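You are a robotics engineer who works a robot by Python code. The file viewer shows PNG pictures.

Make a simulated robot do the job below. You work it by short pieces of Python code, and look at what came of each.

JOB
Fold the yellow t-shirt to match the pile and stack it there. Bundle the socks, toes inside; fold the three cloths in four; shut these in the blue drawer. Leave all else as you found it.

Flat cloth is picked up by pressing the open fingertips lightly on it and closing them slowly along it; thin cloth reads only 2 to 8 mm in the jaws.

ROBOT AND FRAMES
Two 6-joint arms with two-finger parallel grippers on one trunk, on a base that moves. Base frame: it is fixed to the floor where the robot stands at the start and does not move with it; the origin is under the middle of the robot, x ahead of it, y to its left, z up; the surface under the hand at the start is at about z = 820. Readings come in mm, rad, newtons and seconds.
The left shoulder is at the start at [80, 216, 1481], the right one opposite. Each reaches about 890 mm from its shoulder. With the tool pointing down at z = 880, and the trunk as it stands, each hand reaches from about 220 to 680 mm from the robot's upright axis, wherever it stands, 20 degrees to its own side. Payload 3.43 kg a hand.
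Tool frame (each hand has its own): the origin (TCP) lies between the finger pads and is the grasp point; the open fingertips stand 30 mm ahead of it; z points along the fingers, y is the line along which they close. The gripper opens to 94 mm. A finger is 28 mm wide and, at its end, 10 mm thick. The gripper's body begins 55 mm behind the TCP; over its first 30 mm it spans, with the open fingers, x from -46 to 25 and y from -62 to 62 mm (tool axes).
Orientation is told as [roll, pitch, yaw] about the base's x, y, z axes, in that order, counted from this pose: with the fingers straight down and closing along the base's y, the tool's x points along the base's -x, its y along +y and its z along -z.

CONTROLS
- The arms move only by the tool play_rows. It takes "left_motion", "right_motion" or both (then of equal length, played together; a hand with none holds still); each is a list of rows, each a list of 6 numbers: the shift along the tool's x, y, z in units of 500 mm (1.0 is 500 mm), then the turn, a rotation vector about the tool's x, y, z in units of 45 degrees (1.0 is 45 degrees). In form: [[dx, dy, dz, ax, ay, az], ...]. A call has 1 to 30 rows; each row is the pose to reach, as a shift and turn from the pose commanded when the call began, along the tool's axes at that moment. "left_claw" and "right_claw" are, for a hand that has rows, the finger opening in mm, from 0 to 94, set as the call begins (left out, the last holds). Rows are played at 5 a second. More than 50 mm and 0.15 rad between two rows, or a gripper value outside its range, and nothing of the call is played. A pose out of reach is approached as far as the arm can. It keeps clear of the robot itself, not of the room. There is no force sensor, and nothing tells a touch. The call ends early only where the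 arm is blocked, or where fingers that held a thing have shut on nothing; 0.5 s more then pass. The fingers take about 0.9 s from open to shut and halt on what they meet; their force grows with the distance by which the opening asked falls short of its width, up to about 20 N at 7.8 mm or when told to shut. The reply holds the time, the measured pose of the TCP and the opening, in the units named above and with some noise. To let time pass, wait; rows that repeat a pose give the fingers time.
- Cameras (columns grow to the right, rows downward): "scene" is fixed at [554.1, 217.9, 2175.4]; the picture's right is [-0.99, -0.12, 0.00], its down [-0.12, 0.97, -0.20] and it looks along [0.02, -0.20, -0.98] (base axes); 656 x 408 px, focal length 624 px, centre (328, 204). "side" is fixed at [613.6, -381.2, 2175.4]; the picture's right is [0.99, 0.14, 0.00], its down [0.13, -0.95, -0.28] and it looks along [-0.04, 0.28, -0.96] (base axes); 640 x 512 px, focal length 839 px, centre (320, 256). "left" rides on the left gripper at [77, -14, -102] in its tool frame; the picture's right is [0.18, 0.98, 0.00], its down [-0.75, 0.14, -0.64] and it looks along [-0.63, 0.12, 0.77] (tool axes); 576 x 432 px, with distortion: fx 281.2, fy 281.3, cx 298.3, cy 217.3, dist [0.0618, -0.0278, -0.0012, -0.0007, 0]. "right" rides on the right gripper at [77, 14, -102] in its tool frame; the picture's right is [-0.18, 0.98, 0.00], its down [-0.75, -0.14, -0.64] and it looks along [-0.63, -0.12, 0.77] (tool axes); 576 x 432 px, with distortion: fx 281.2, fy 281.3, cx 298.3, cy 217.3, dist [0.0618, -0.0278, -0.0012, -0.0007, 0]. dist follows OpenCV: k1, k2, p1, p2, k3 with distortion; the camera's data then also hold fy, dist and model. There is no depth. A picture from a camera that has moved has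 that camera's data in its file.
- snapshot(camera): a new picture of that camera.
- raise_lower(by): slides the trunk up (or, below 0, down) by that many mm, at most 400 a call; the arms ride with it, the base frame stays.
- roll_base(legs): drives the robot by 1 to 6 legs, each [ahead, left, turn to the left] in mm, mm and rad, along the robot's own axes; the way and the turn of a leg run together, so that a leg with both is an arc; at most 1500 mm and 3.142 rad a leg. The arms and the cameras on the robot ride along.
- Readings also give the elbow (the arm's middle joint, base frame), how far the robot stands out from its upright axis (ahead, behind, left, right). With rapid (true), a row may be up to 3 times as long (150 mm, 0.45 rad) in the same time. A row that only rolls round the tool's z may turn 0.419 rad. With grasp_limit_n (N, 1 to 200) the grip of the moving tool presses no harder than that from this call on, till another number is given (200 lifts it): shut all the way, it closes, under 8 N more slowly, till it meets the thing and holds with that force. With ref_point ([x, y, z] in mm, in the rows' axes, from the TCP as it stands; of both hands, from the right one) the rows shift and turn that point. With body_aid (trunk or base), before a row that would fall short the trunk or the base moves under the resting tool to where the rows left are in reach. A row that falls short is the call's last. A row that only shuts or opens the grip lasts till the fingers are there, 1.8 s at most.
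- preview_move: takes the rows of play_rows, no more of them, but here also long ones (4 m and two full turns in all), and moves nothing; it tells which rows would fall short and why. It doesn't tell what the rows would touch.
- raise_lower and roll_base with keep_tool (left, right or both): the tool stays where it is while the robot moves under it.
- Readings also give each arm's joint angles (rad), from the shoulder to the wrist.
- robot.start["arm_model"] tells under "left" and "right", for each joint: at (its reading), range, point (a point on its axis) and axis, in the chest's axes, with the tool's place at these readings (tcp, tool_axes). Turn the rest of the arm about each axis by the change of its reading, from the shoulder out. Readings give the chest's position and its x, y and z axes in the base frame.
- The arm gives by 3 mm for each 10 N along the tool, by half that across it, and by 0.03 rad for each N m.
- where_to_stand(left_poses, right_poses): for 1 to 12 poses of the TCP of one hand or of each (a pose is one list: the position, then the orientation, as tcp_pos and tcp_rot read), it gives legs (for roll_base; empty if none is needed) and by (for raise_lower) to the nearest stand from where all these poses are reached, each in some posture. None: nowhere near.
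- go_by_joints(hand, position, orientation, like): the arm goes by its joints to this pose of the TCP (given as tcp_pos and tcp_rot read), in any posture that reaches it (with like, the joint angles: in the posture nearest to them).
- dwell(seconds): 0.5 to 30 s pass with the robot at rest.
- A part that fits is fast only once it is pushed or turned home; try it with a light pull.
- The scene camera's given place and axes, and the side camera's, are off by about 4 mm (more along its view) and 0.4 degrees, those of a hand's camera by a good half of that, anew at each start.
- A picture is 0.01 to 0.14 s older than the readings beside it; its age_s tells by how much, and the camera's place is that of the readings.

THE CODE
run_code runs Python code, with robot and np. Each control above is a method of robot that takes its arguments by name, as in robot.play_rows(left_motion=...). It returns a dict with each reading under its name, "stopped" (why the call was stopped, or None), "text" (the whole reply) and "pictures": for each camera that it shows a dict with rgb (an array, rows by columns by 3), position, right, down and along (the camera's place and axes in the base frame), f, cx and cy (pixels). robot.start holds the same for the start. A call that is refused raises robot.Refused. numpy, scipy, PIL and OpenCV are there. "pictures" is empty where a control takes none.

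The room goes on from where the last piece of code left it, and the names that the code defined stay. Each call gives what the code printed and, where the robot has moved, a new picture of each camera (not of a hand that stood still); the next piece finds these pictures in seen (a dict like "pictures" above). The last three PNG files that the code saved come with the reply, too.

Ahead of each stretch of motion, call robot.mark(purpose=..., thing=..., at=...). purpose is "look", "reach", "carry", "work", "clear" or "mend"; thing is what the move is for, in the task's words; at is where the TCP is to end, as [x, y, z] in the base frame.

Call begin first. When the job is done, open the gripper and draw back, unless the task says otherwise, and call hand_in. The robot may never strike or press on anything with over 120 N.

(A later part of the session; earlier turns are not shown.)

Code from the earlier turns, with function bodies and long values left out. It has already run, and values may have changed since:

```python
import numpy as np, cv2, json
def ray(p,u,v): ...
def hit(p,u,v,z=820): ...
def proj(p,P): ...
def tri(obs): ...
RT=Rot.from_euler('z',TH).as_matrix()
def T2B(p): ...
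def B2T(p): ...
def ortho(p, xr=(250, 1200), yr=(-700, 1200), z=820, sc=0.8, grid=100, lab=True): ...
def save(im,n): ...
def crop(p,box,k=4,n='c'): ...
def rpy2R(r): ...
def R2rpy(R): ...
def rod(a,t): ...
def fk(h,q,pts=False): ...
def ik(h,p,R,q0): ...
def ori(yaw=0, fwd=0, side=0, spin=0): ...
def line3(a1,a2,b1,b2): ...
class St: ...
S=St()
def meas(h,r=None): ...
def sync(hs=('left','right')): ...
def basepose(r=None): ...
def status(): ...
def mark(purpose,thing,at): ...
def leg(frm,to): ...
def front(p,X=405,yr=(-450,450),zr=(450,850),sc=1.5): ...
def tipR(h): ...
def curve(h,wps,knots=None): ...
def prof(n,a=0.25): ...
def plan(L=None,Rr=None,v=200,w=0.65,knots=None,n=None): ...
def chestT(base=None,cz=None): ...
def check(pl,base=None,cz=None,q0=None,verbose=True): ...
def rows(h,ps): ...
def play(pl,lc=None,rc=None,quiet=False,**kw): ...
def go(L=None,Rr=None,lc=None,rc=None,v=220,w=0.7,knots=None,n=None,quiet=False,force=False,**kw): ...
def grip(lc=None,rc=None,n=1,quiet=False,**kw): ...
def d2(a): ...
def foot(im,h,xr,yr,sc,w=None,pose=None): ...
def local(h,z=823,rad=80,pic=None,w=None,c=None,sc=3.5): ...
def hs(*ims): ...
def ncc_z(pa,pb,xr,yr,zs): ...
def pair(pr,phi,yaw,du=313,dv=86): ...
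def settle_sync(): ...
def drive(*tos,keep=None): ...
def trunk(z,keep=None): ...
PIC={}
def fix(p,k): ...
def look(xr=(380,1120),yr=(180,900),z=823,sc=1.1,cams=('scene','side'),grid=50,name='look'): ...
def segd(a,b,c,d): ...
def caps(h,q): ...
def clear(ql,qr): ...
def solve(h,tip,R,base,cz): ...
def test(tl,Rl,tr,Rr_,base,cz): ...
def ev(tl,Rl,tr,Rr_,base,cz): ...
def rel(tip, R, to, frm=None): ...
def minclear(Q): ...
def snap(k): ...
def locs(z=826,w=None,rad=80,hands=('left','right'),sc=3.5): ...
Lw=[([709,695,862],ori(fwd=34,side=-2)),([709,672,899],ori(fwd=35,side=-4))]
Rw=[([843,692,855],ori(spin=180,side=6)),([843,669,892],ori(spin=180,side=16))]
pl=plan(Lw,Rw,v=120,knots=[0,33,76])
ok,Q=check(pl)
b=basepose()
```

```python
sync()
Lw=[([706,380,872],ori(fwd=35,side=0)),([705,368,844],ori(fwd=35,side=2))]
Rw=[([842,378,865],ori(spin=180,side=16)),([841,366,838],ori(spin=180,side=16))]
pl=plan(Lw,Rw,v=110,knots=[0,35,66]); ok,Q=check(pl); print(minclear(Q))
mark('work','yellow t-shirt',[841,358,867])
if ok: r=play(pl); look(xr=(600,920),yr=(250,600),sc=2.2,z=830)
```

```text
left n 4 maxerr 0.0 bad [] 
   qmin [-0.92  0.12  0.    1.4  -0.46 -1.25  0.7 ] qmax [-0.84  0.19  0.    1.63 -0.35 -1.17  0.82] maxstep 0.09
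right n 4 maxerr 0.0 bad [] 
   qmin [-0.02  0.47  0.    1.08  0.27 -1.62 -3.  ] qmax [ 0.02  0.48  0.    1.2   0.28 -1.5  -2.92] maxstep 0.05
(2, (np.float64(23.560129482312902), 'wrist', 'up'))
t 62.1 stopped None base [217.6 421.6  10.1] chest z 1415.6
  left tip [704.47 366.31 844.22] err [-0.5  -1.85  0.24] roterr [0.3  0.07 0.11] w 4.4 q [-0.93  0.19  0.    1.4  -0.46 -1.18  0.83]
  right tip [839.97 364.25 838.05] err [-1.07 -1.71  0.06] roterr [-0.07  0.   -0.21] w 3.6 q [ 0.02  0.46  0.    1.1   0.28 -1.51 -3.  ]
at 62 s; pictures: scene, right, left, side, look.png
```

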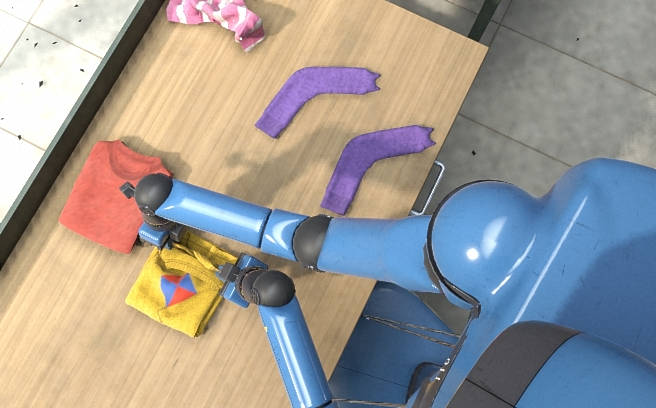

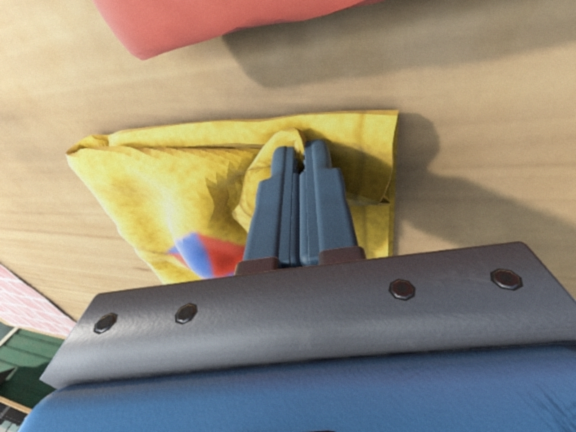

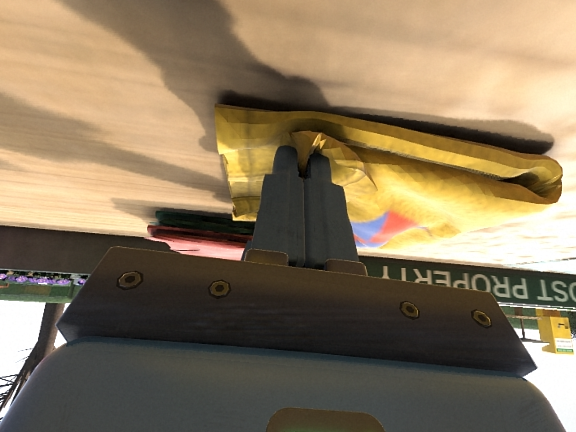

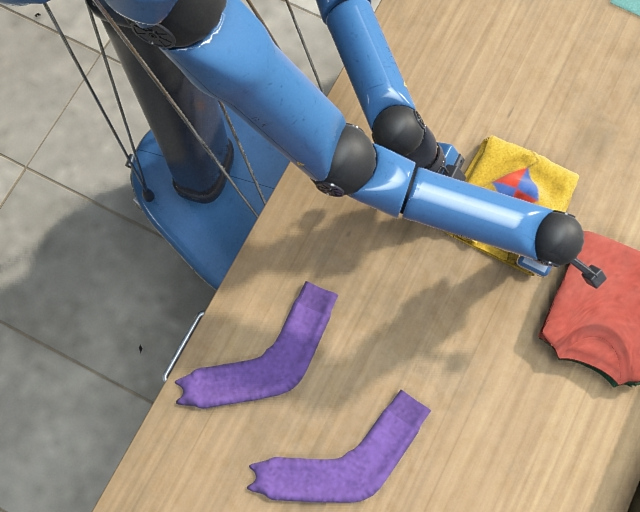

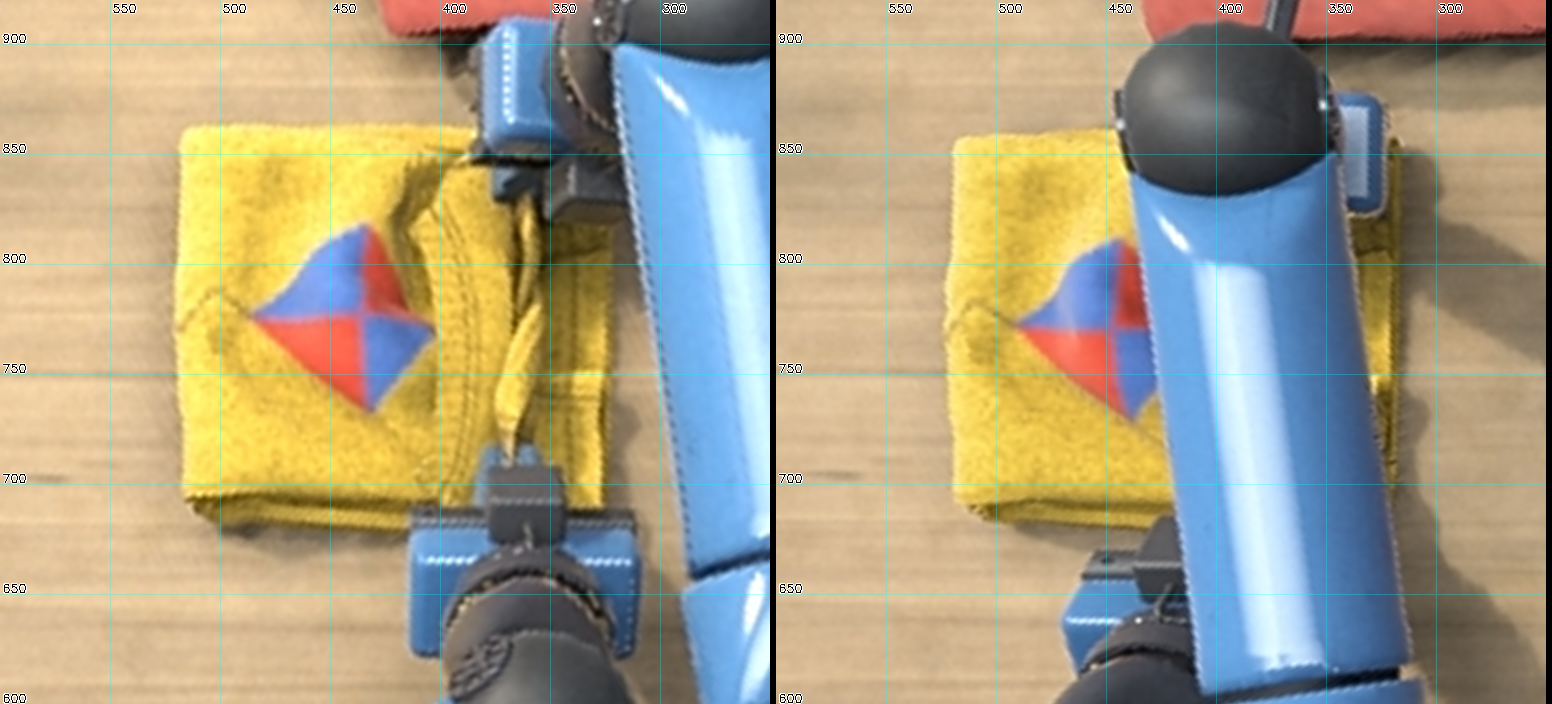

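```python
sync(); RF=ori(spin=174)
mark('work','yellow t-shirt',[841,305,866])
r=go([([705,362,843],ori(fwd=35))],[([840,360,835],ori(spin=174,side=4))],lc=20,rc=20,n=3)
b=basepose(); r=drive((b[0],b[1]-62,b[2])); look(xr=(600,920),yr=(230,580),sc=2.2,z=830)
```

```text
t 63.3 stopped None base [217.6 421.6  10.1] chest z 1415.6
  left tip [704.99 362.19 843.31] err [-0.14  0.13  0.23] roterr [ 0.09 -0.29  0.06] w 20.4 q [-0.92  0.18  0.    1.41 -0.45 -1.15  0.84]
  right tip [840.83 360.22 835.68] err [0.82 0.12 0.67] roterr [ 0.2  -0.04  0.38] w 19.6 q [-0.06  0.48  0.    1.07  0.07 -1.54 -2.81]
t 65.1 stopped None base [223.  359.2  10.1] chest z 1415.6
  left tip [704.92 297.98 843.11] err [ 0.03 -1.63 -0.12] roterr [ 0.11  0.   -0.  ] w 20.4 q [-0.92  0.18  0.    1.41 -0.45 -1.15  0.84]
  right tip [840.6  295.75 835.48] err [ 0.03 -1.63 -0.13] roterr [ 0.11  0.   -0.  ] w 19.6 q [-0.06  0.48  0.    1.07  0.07 -1.54 -2.81]
at 65 s; pictures: scene, right, left, side, look.png
```

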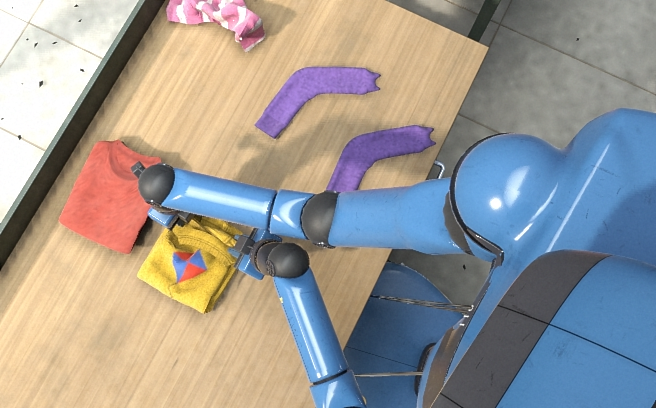

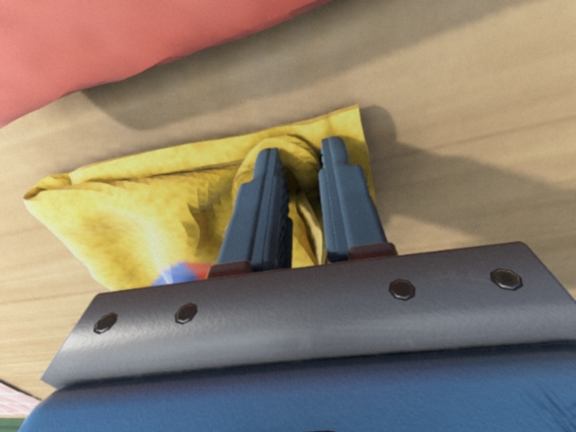

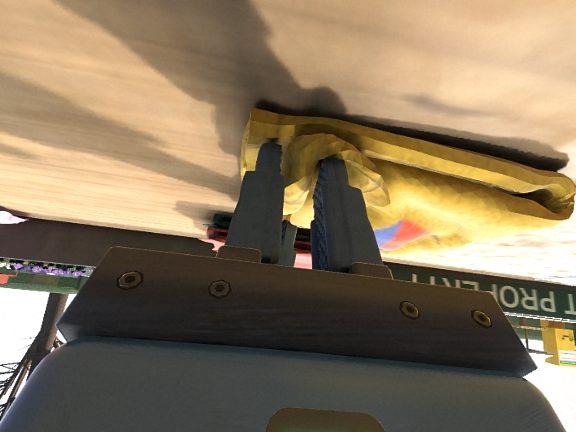

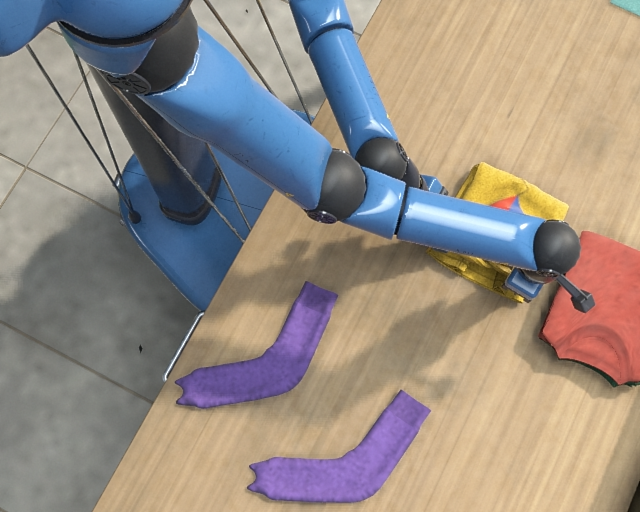

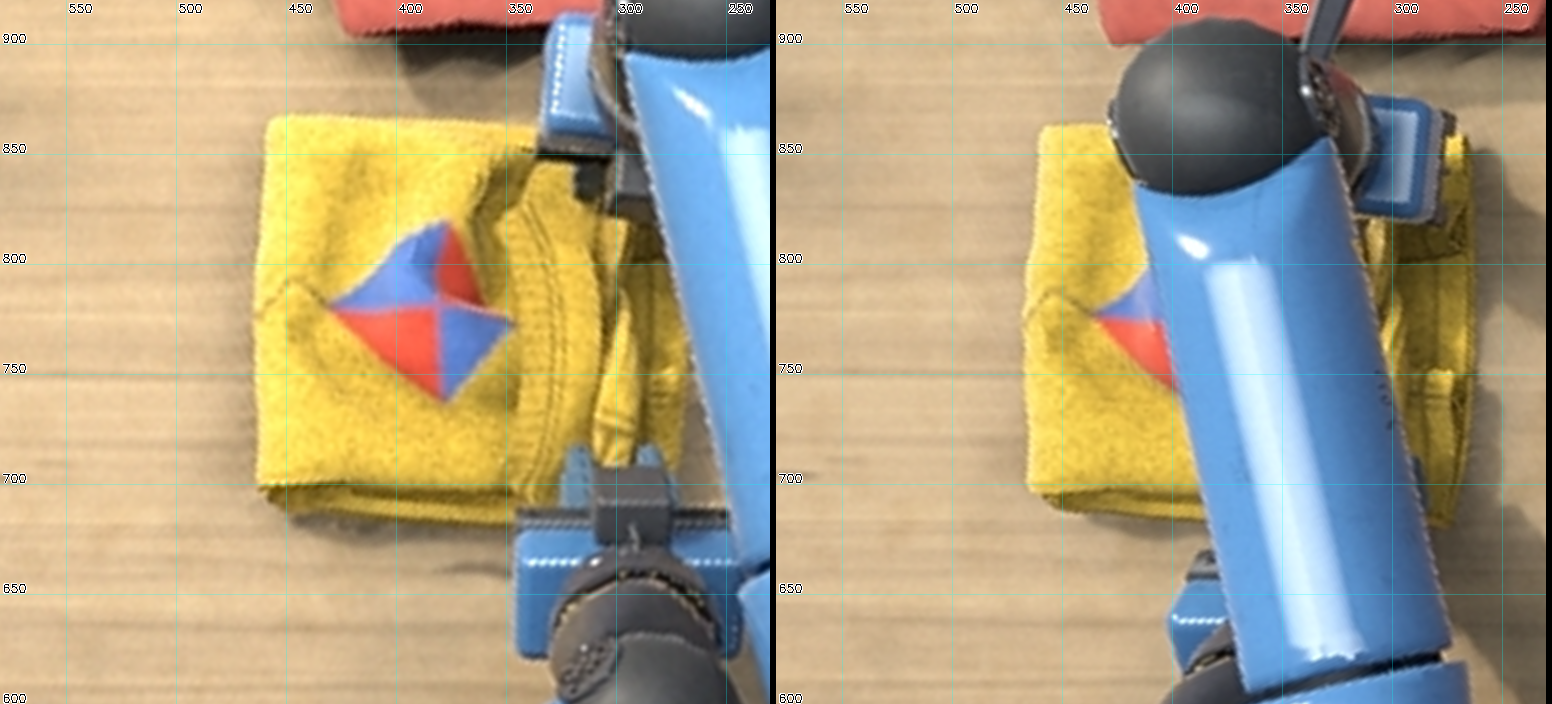

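```python
sync()
mark('mend','yellow t-shirt',[841,305,900])
r=go([([703,305,877],ori(fwd=37))],[([841,303,868],ori(spin=174,side=4))],v=100)
look(xr=(620,920),yr=(230,500),sc=2.6,z=832); locs(z=836)
```

```text
t 66.3 stopped None base [223.  359.7  10.1] chest z 1415.6
  left tip [703.41 306.56 876.91] err [ 0.45  1.56 -0.06] roterr [ 0.    0.1  -0.01] w 20.4 q [-0.92  0.15  0.    1.55 -0.45 -1.22  0.8 ]
  right tip [841.35 304.93 868.27] err [0.4  1.91 0.27] roterr [0.04 0.09 0.1 ] w 19.6 q [-0.07  0.48  0.    1.17  0.07 -1.64 -2.78]
at 67 s; pictures: scene, right, left, side, look.png, loc.png
```

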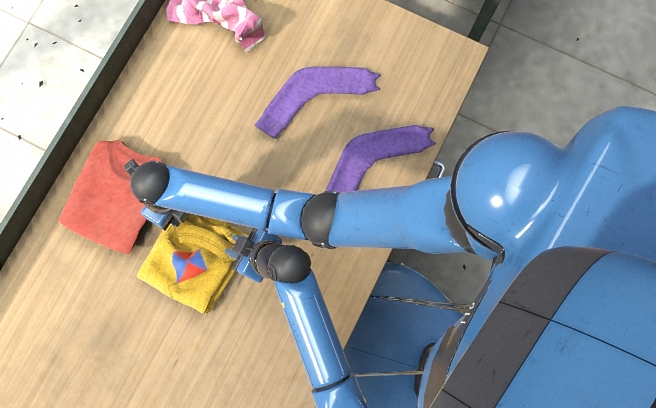

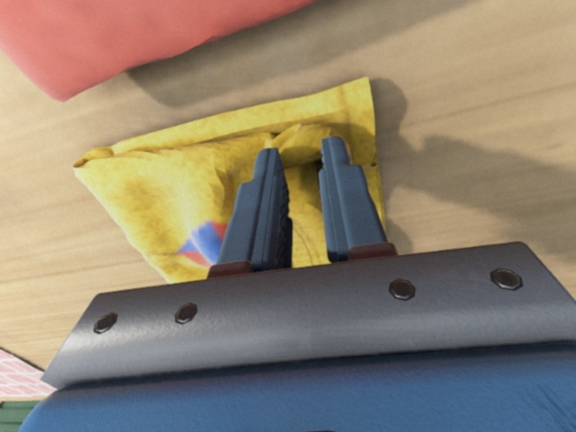

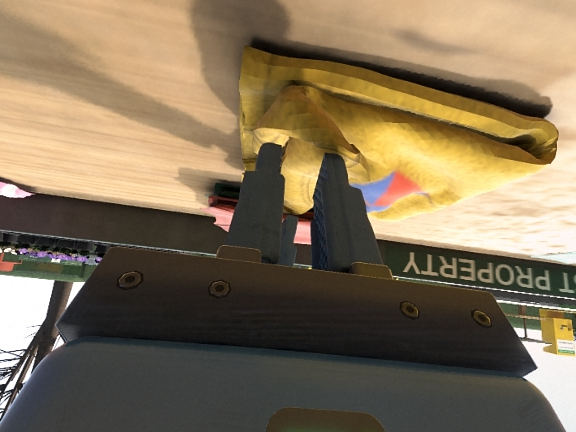

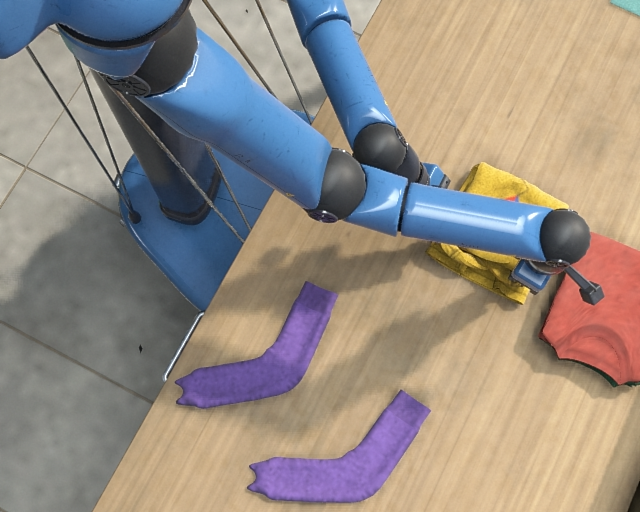

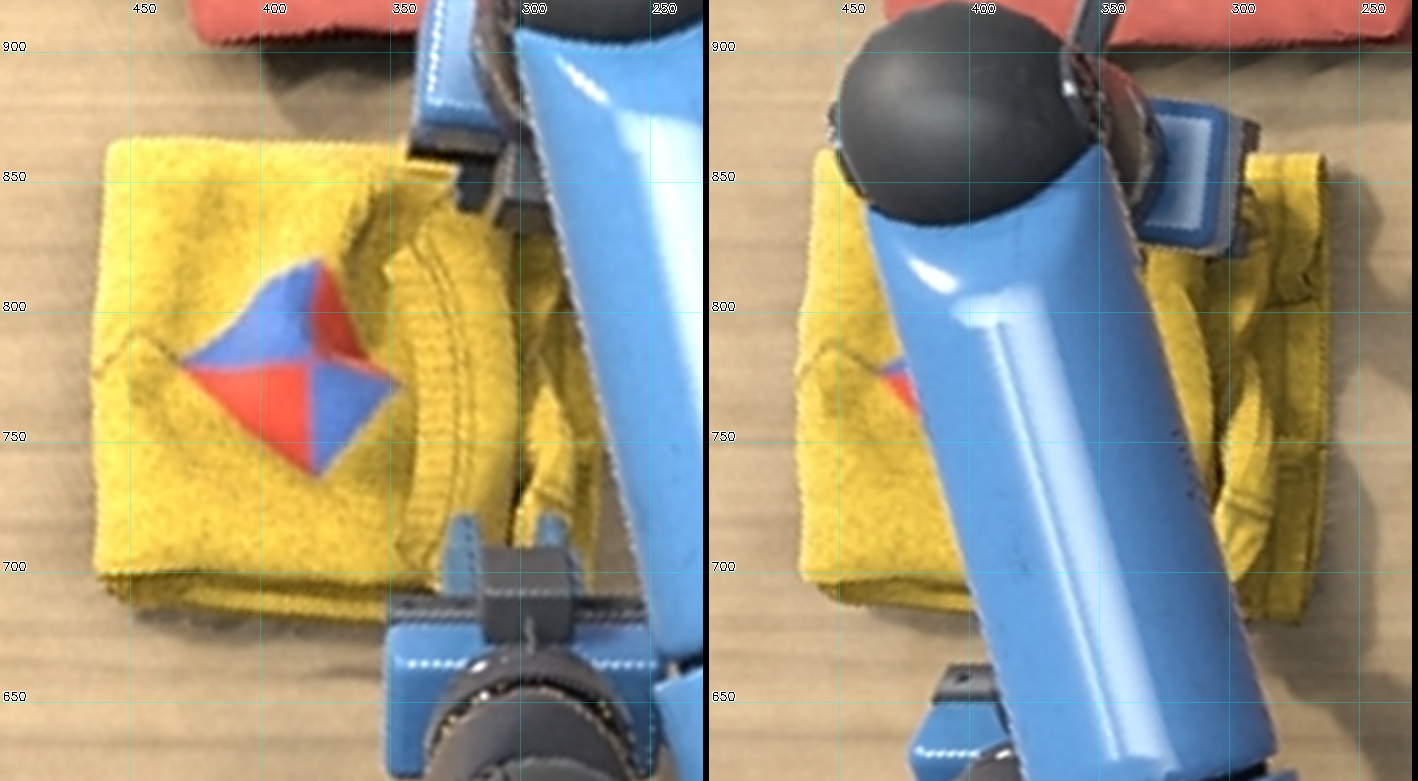

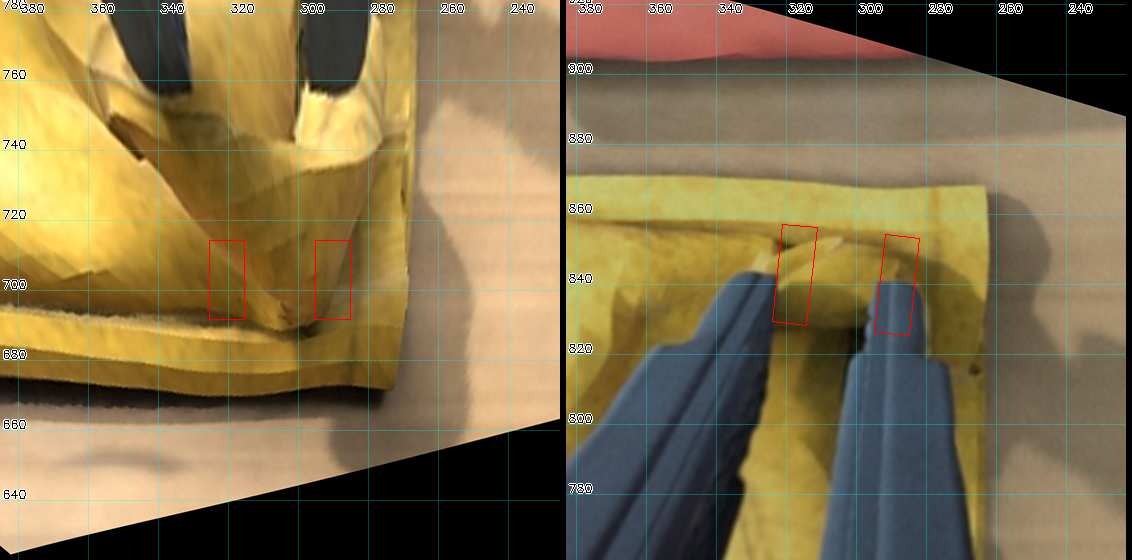

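```python
def frontX(p,X,yr,zr,sc=5,g=10):
    zs=np.arange(zr[1],zr[0],-1/sc); ys=np.arange(yr[1],yr[0],-1/sc)
    Y,Z=np.meshgrid(ys,zs); P=np.stack([np.full_like(Y,X),Y,Z],-1)@RT.T
    uv=proj(p,P).astype(np.float32); im=cv2.remap(p['rgb'],uv[...,0],uv[...,1],cv2.INTER_CUBIC); ov=im.copy()
    for z in range(zr[0],zr[1],g):
        r=int((zr[1]-z)*sc); cv2.line(ov,(0,r),(im.shape[1],r),(0,255,255),1); cv2.putText(im,str(z),(2,r-2),0,0.45,(255,255,255),1)
    for y in range(yr[0],yr[1],2*g):
        c=int((yr[1]-y)*sc); cv2.line(ov,(c,0),(c,im.shape[0]),(0,255,255),1); cv2.putText(im,str(y),(c+2,12),0,0.45,(255,255,255),1)
    return cv2.addWeighted(im,.8,ov,.2,0)
save(np.vstack([frontX(PIC['left'],712,(240,480),(800,890)),frontX(PIC['left'],770,(240,480),(800,890))]),'c1')
crop(PIC['right'],(60,50,420,290),4,'c2')
```

```text
at 67 s; pictures: c1.png, c2.png
```

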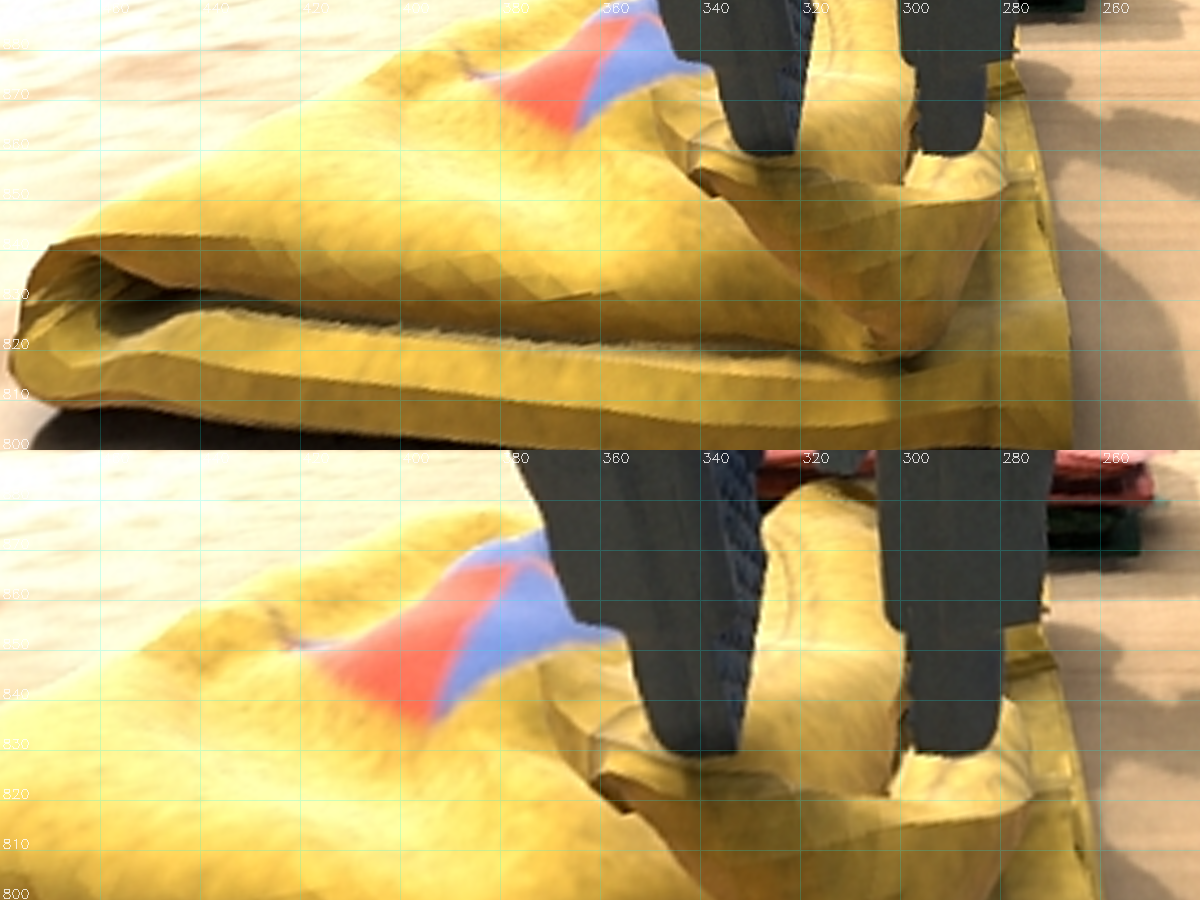

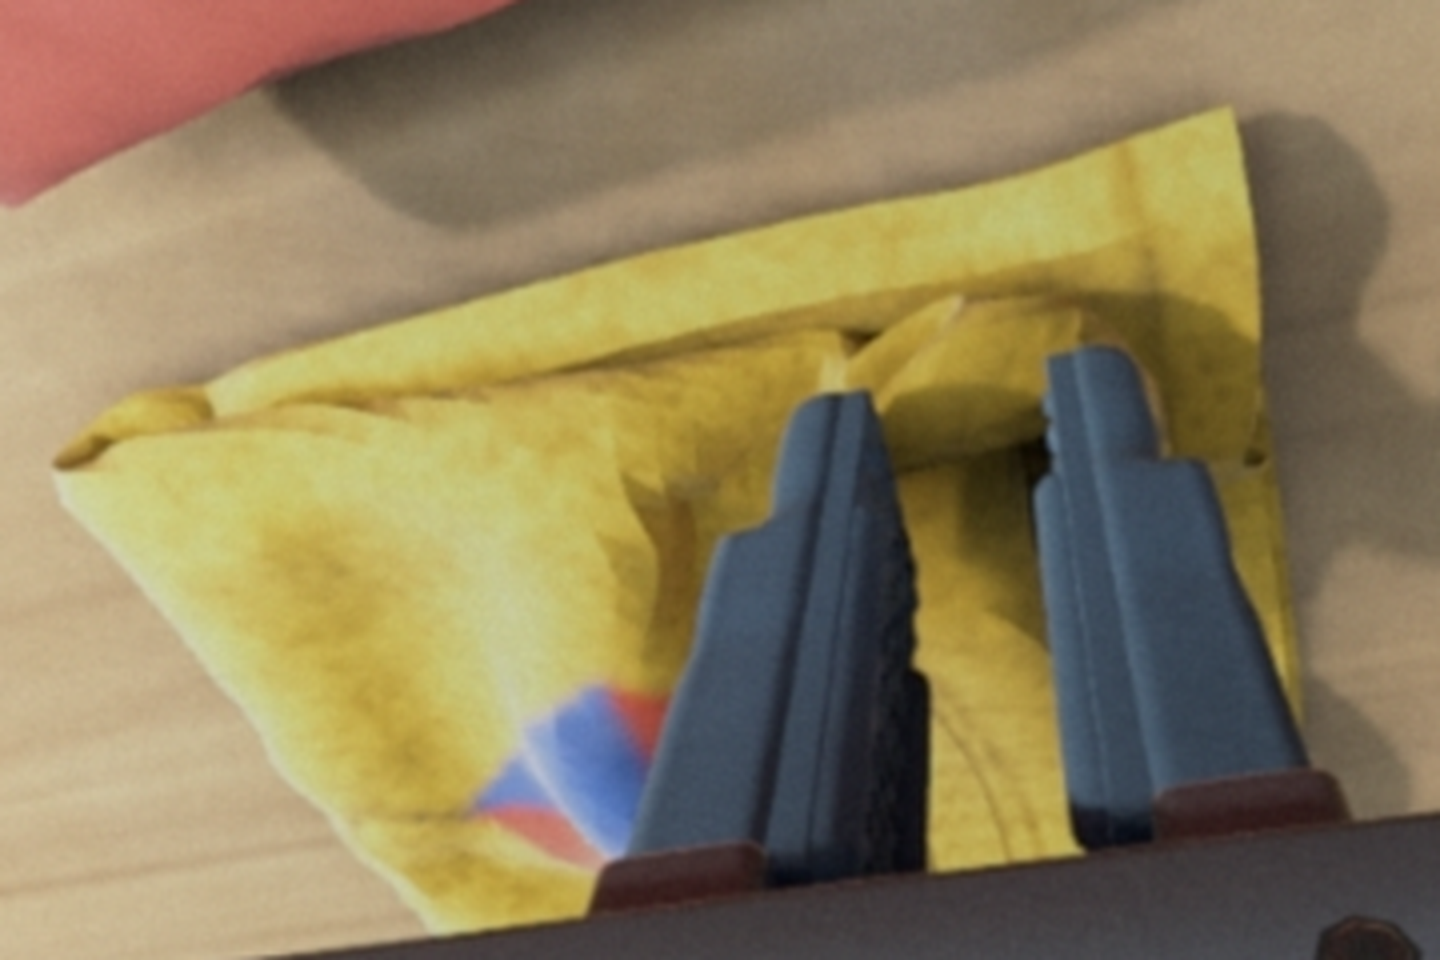

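```python
sync(); RN=ori(fwd=39); RF=ori(spin=174)
Lw=[([716,345,882],RN),([719,370,870],RN),([719,370,851],RN)]
Rw=[([829,343,874],RF),([824,370,862],RF),([824,370,843],RF)]
pl=plan(Lw,Rw,v=130,knots=[0,42,70,90]); ok,Q=check(pl); print(minclear(Q))
old=dict(S.cmd); S.cmd={h:pl[h][-1] for h in pl}
pl2=plan([([719,300,852],RN),([719,250,849],RN)],[([824,300,844],RF),([824,250,841],RF)],v=90); ok2,Q2=check(pl2,q0={h:Q[h][-1] for h in Q}); print(minclear(Q2))
S.cmd=old
pv=robot.preview_move(left_motion=rows('left',pl['left']+pl2['left']),right_motion=rows('right',pl['right']+pl2['right'])); print(pv['text'])
```

```text
left n 5 maxerr 0.0 bad [] 
   qmin [-0.9   0.05  0.    1.56 -0.45 -1.22  0.69] qmax [-0.79  0.13  0.    1.63 -0.42 -1.07  0.78] maxstep 0.05
right n 5 maxerr 0.0 bad [] 
   qmin [-0.23  0.47  0.    1.05  0.   -1.67 -2.75] qmax [-0.1   0.51  0.    1.2   0.05 -1.56 -2.63] maxstep 0.06
(0, (np.float64(4.494500585582344), 'wrist', 'up'))
left n 8 maxerr 0.0 bad [] 
   qmin [-1.01  0.07  0.    1.25 -0.55 -1.11  0.73] qmax [-0.81  0.29  0.    1.55 -0.43 -1.08  0.97] maxstep 0.06
right n 8 maxerr 0.0 bad [] 
   qmin [-0.22  0.39  0.    1.07  0.   -1.63 -2.86] qmax [-0.    0.5   0.    1.23  0.   -1.57 -2.64] maxstep 0.04
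(7, (np.float64(-19.166446307351478), 'wrist', 'fore'))
left hand would fall short: row 10, 11, 12, 13 (row 10: the arm would meet the other arm; short by 10.0 mm and 0.0 rad; no clear posture reaches the last pose from here; it does with the base -71.0 mm ahead and -71.0 to the left; it does with the tool turned by [-0.192, 0.07, -0.157] rad about the base axes; with body_aid the robot looks for a place from which the rows are in reach)
at 67 s; pictures: scene, side
```

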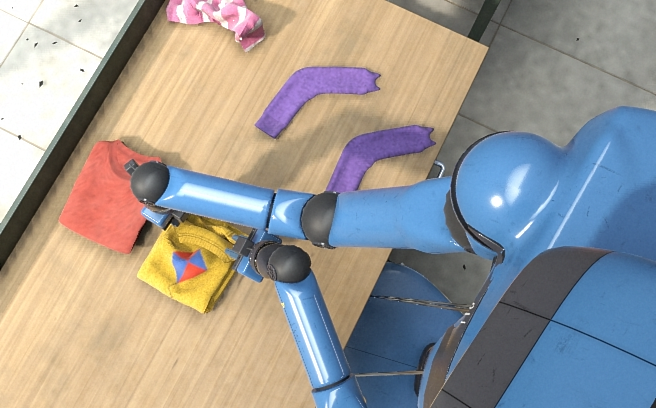

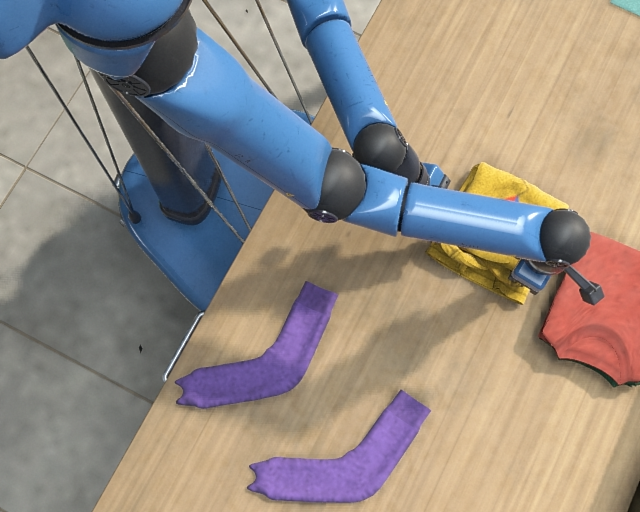

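```python
RNs=ori(fwd=37,side=-18); RFs=ori(spin=172,side=0)
Lw=[([716,345,884],ori(fwd=37,side=-8)),([719,370,872],ori(fwd=37,side=-15)),([719,370,854],RNs)]
Rw=[([829,343,874],RFs),([824,370,862],RFs),([824,370,843],RFs)]
pl=plan(Lw,Rw,v=130,knots=[0,42,70,90]); ok,Q=check(pl); print(minclear(Q))
old=dict(S.cmd); S.cmd={h:pl[h][-1] for h in pl}
pl2=plan([([719,300,855],RNs),([719,252,852],RNs)],[([824,300,844],RFs),([824,250,841],RFs)],v=90); ok2,Q2=check(pl2,q0={h:Q[h][-1] for h in Q}); print(minclear(Q2))
S.cmd=old
pv=robot.preview_move(left_motion=rows('left',pl['left']+pl2['left']),right_motion=rows('right',pl['right']+pl2['right'])); print(pv['text'])
if 'fall short' not in pv['text'] or 'no row' in pv['text']:
    mark('mend','yellow t-shirt',[824,250,871])
    r=play({h:pl[h]+pl2[h] for h in pl},lc=12,rc=12); look(xr=(620,920),yr=(200,500),sc=2.5,z=835)
```

```text
left n 5 maxerr 0.0 bad [] 
   qmin [-0.88 -0.01  0.    1.6  -0.4  -1.2   0.59] qmax [-0.64  0.12  0.    1.69 -0.06 -0.92  0.77] maxstep 0.11
right n 5 maxerr 0.0 bad [] 
   qmin [-0.23  0.47  0.    1.05  0.   -1.67 -2.74] qmax [-0.1   0.51  0.    1.2   0.05 -1.56 -2.6 ] maxstep 0.07
(0, (np.float64(9.930150536098651), 'wrist', 'fore'))
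left n 8 maxerr 0.0 bad [] 
   qmin [-0.9  -0.    0.    1.4  -0.27 -0.93  0.62] qmax [-0.66  0.18  0.    1.63 -0.08 -0.91  0.92] maxstep 0.05
right n 8 maxerr 0.0 bad [] 
   qmin [-0.22  0.39  0.    1.07  0.   -1.63 -2.82] qmax [-0.    0.5   0.    1.23  0.   -1.57 -2.61] maxstep 0.04
(7, (np.float64(25.435213429959106), 'wrist', 'fore'))
every row is in reach
t 69.9 stopped None base [223.  359.7  10.1] chest z 1415.6
  left tip [718.5  252.86 852.5 ] err [-0.49  0.83  0.51] roterr [ 0.22 -0.04 -0.2 ] w 12.4 q [-0.89  0.18  0.    1.4  -0.27 -0.92  0.9 ]
  right tip [823.41 250.06 840.7 ] err [-0.68  0.07 -0.3 ] roterr [-0.02 -0.17 -0.12] w 11.6 q [-0.01  0.4   0.    1.22 -0.   -1.62 -2.82]
at 71 s; pictures: scene, right, left, side, look.png
```

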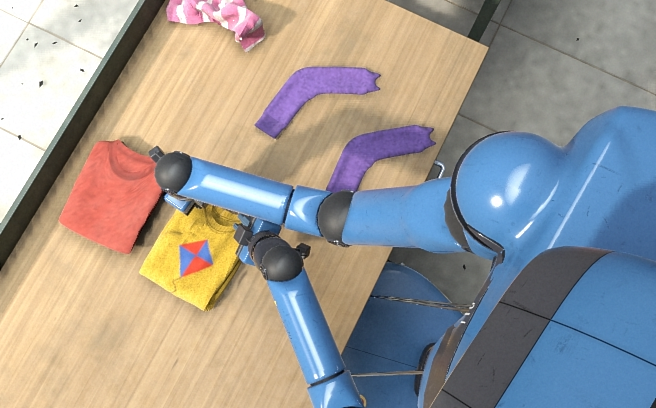

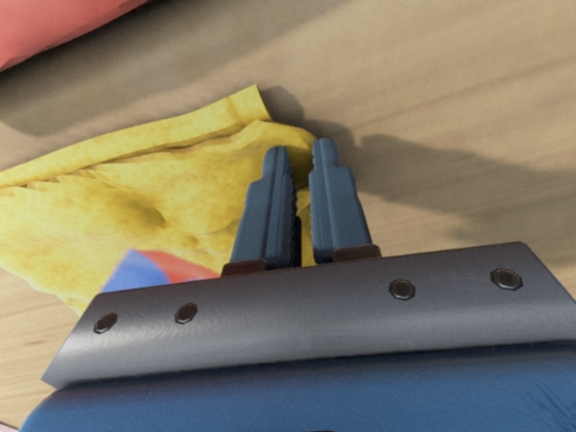

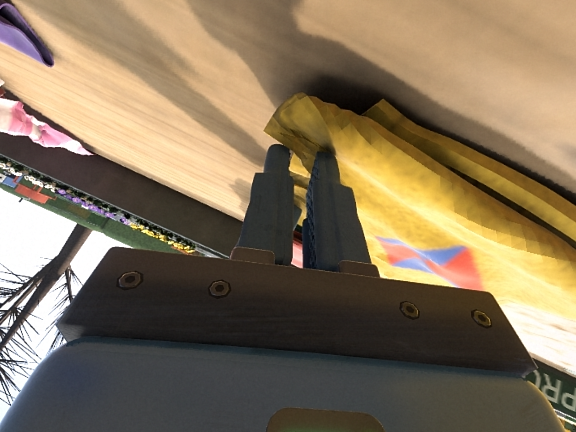

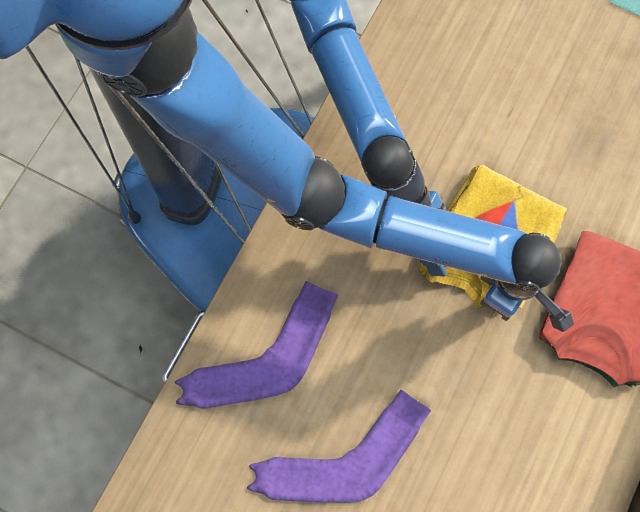

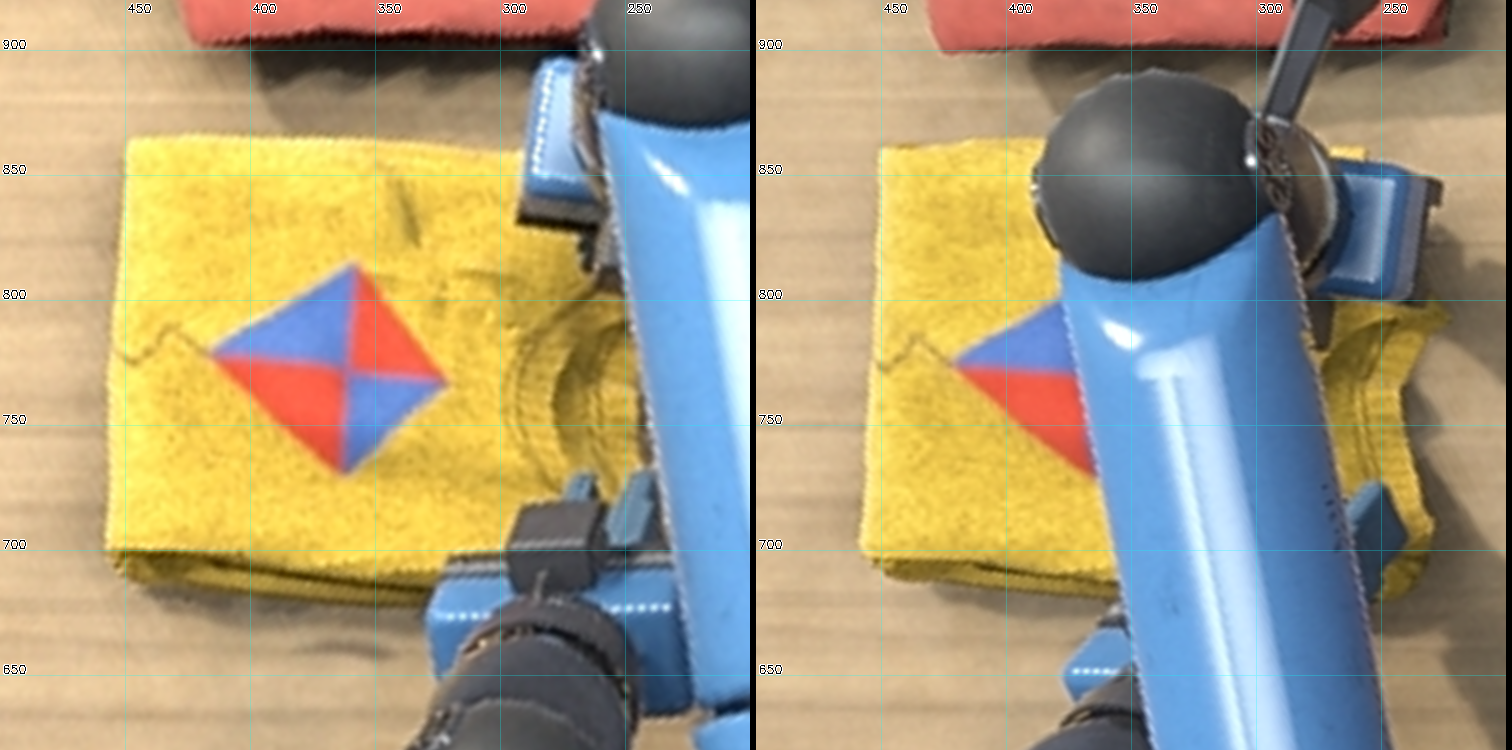

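```python
for base in [(221,295,12),(221,320,12),(219,295,16)]:
    print(base,'grasp',test([709,296,838],ori(fwd=38),[828,296,830],ori(fwd=4,spin=180),base,1415))
    for cz in (1300,1350,1415):
        out=[]
        for fl,fr,sl,sr in [(42,28,-15,15),(42,30,-25,22),(48,34,-25,25)]:
            e,c,ql,qr=ev([931,430,1035],ori(fwd=fl,side=sl),[1050,430,1030],ori(fwd=fr,side=sr,spin=180),base,cz)
            out.append(f'{e:.0f}/{c:.0f}/{qr[3]:.2f}/{qr[6]:.1f}')
        o2=[]
        for fl,fr,sl,sr in [(45,22,0,0),(48,27,0,0),(52,32,0,0)]:
            e,c,ql,qr=ev([931,272,870],ori(fwd=fl,side=sl),[1052,272,865],ori(fwd=fr,side=sr,spin=180),base,cz)
            o2.append(f'{e:.0f}/{c:.0f}/{qr[3]:.2f}')
        print('  ',cz,'high',out,'low',o2)
```

```text
(221, 295, 12) grasp eL 0 eR 0 clr 24 wrist/fore elb 1.50 1.12 j5 -1.06 -1.50 j6 0.74 -2.74
   1300 high ['0/30/0.75/-2.6', '0/30/0.89/-2.6', '0/28/1.00/-2.6'] low ['0/5/0.46', '0/-12/0.69', '0/-17/0.83']
   1350 high ['0/30/0.66/-2.6', '0/30/0.81/-2.6', '0/28/0.92/-2.6'] low ['10/31/0.22', '0/29/0.28', '0/10/0.59']
   1415 high ['0/30/0.37/-2.6', '0/30/0.62/-2.7', '0/28/0.76/-2.6'] low ['34/33/0.22', '25/33/0.22', '16/33/0.22']
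(221, 320, 12) grasp eL 0 eR 0 clr 13 wrist/fore elb 1.45 1.16 j5 -1.07 -1.51 j6 0.80 -2.79
   1300 high ['0/27/0.85/-2.7', '0/30/0.97/-2.7', '0/28/1.07/-2.6'] low ['0/-7/0.57', '0/-20/0.76', '0/-25/0.89']
   1350 high ['0/30/0.78/-2.7', '0/30/0.90/-2.7', '0/28/1.00/-2.6'] low ['6/31/0.22', '0/12/0.49', '0/1/0.68']
   1415 high ['0/30/0.59/-2.7', '0/30/0.74/-2.7', '0/28/0.85/-2.7'] low ['29/38/0.22', '20/38/0.22', '11/37/0.22']
(219, 295, 16) grasp eL 0 eR 0 clr 19 wrist/fore elb 1.44 1.19 j5 -1.04 -1.52 j6 0.72 -2.75
   1300 high ['0/27/0.89/-2.6', '0/30/1.00/-2.6', '0/28/1.10/-2.6'] low ['0/-11/0.67', '0/-21/0.83', '0/-25/0.94']
   1350 high ['0/30/0.82/-2.6', '0/30/0.94/-2.6', '0/28/1.03/-2.6'] low ['1/35/0.22', '0/5/0.60', '0/-2/0.75']
   1415 high ['0/30/0.64/-2.7', '0/30/0.78/-2.7', '0/28/0.89/-2.6'] low ['24/44/0.22', '15/44/0.22', '11/40/0.22']
at 71 s; pictures: none, as the robot has not moved
```

```python
BB=(221,290,12); RN=ori(fwd=39); RF=ori(fwd=3,spin=180)
pL=rel([709,296,872],RN,BB); pR=rel([828,296,866],RF,BB)
pl=plan([([717,256,880],ori(fwd=37,side=-16)),pL],[([825,254,870],RFs),pR],v=170,knots=[0,30,140]); ok,Q=check(pl); print(minclear(Q))
mark('reach','yellow t-shirt',[828,296,896])
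r=play(pl,lc=56,rc=56)
if not r['stopped']: r=drive(BB)
look(xr=(620,920),yr=(200,500),sc=2.5,z=835); locs(z=833)
```

```text
left n 6 maxerr 0.0 bad [] 
   qmin [-0.91  0.06  0.    1.46 -0.42 -1.14  0.7 ] qmax [-0.83  0.17  0.    1.62 -0.27 -0.99  0.9 ] maxstep 0.06
right n 6 maxerr 0.0 bad [] 
   qmin [-0.19  0.39  0.    1.21 -0.02 -1.71 -2.82] qmax [-0.01  0.46  0.    1.32  0.   -1.62 -2.74] maxstep 0.06
(2, (np.float64(5.290365799393555), 'wrist', 'fore'))
t 72.7 stopped None base [223.  359.7  10.1] chest z 1415.6
  left tip [710.59 350.06 871.81] err [-0.41  0.26 -0.21] roterr [-0.09 -0.07  0.31] w 56.4 q [-0.83  0.06  0.    1.62 -0.42 -1.13  0.7 ]
  right tip [829.66 345.75 866.04] err [-0.3  -0.08  0.04] roterr [-0.   -0.09 -0.23] w 55.6 q [-0.19  0.47  0.    1.2  -0.02 -1.61 -2.73]
t 74.4 stopped None base [218.5 284.7  12. ] chest z 1415.6
  left tip [709.12 293.54 872.01] err [ 0.33 -1.42 -0.15] roterr [0.09 0.02 0.  ] w 56.4 q [-0.83  0.07  0.    1.62 -0.42 -1.13  0.7 ]
  right tip [828.43 293.41 865.64] err [ 0.34 -1.42 -0.19] roterr [0.09 0.02 0.  ] w 55.6 q [-0.19  0.47  0.    1.19 -0.02 -1.61 -2.73]
at 74 s; pictures: scene, right, left, side, look.png, loc.png
```

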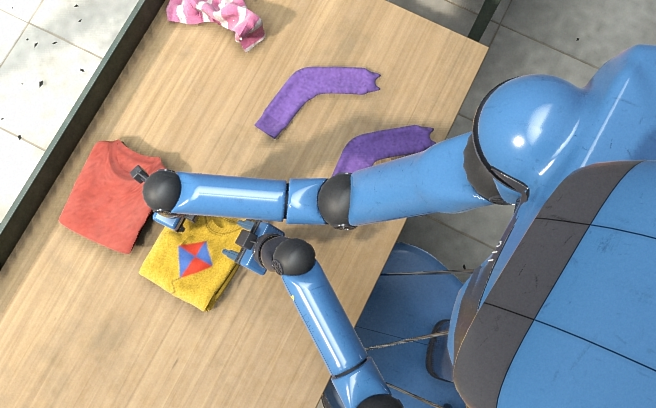

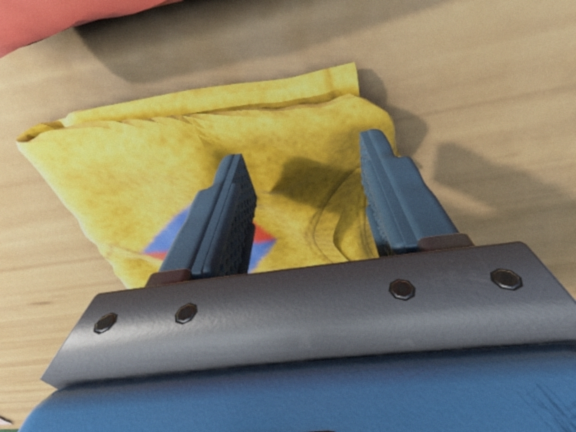

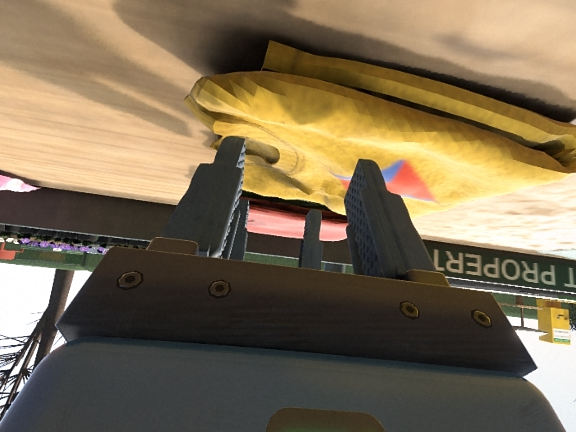

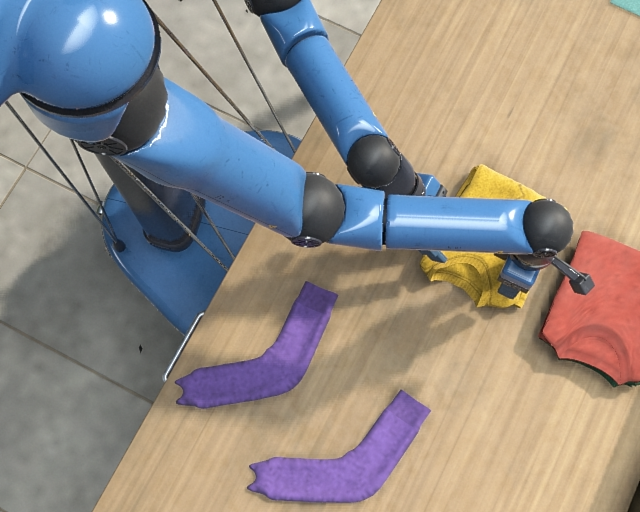

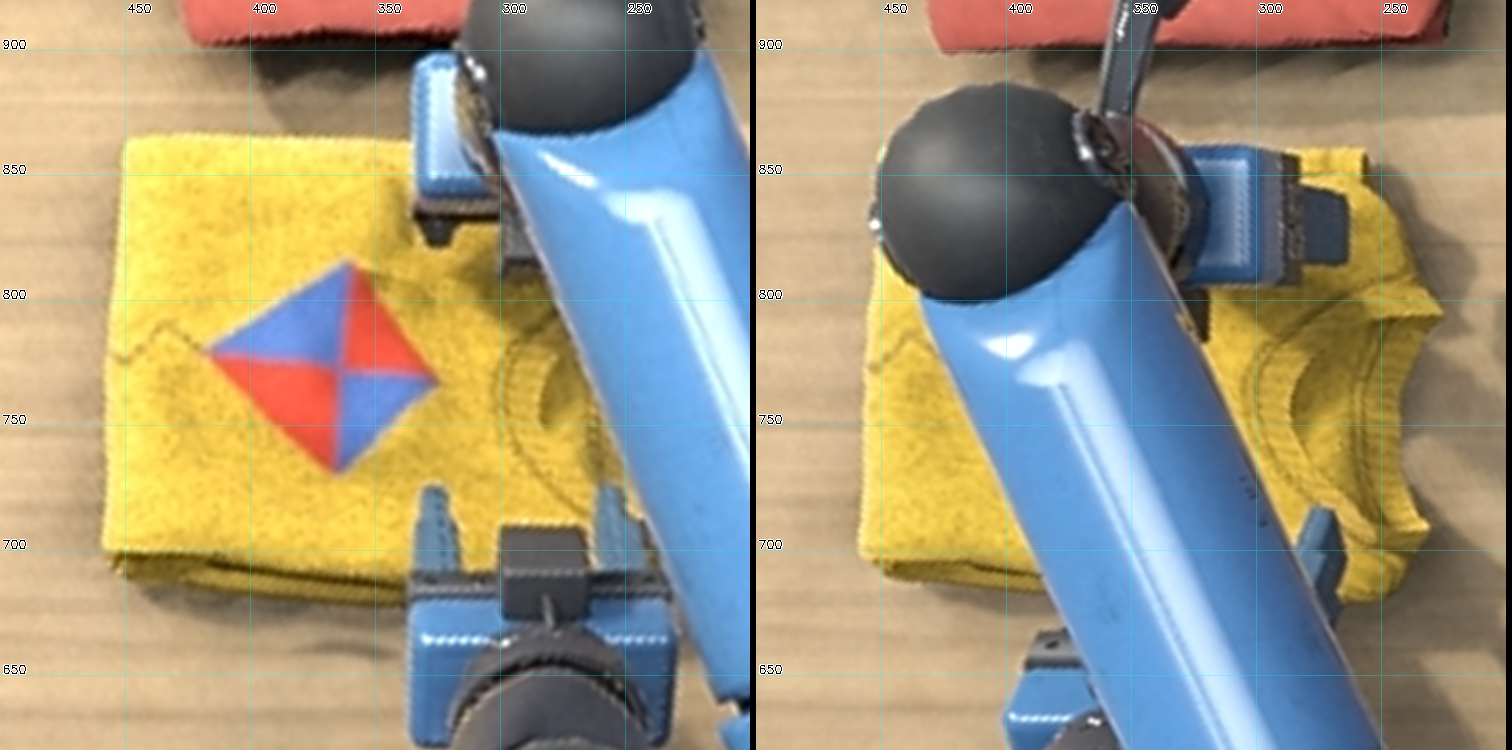

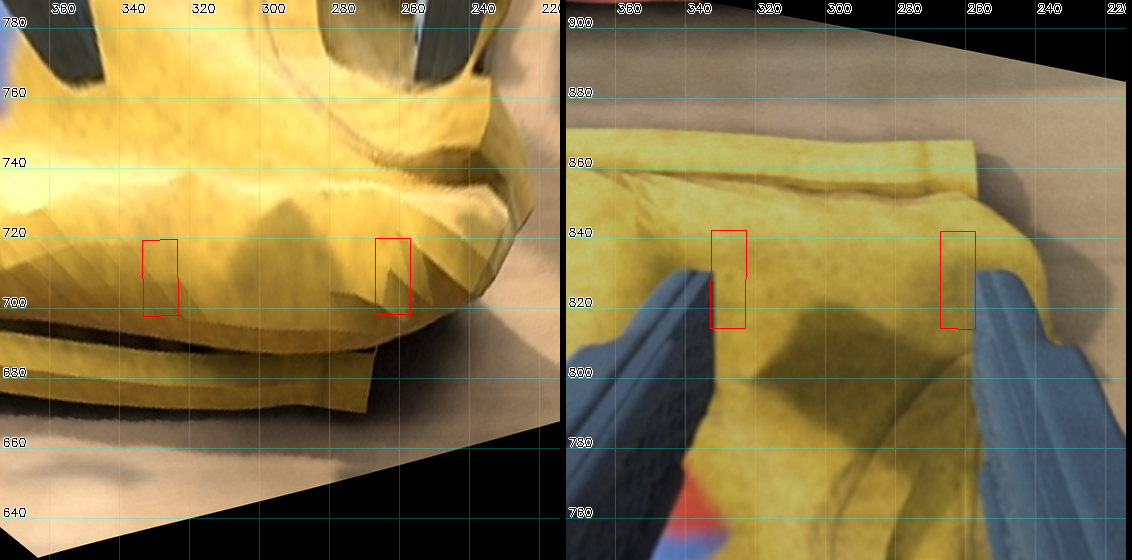

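```python
sync()
mark('reach','yellow t-shirt',[832,296,857])
r=go([([705,303,835.5],RN)],[([832,297,827.5],RF)],v=70)
```

```text
t 75.6 stopped None base [218.4 285.2  12. ] chest z 1415.8
  left tip [704.37 304.29 838.14] err [-0.82  1.41  2.49] roterr [-0.18 -0.48 -0.15] w 56.4 q [-0.81  0.04  0.    1.53 -0.43 -1.02  0.72]
  right tip [831.22 298.92 830.75] err [-0.89  1.87  3.24] roterr [ 0.11 -0.21 -0.21] w 55.2 q [-0.2   0.5   0.    1.03 -0.02 -1.48 -2.73]
at 76 s; pictures: scene, right, left, side
```

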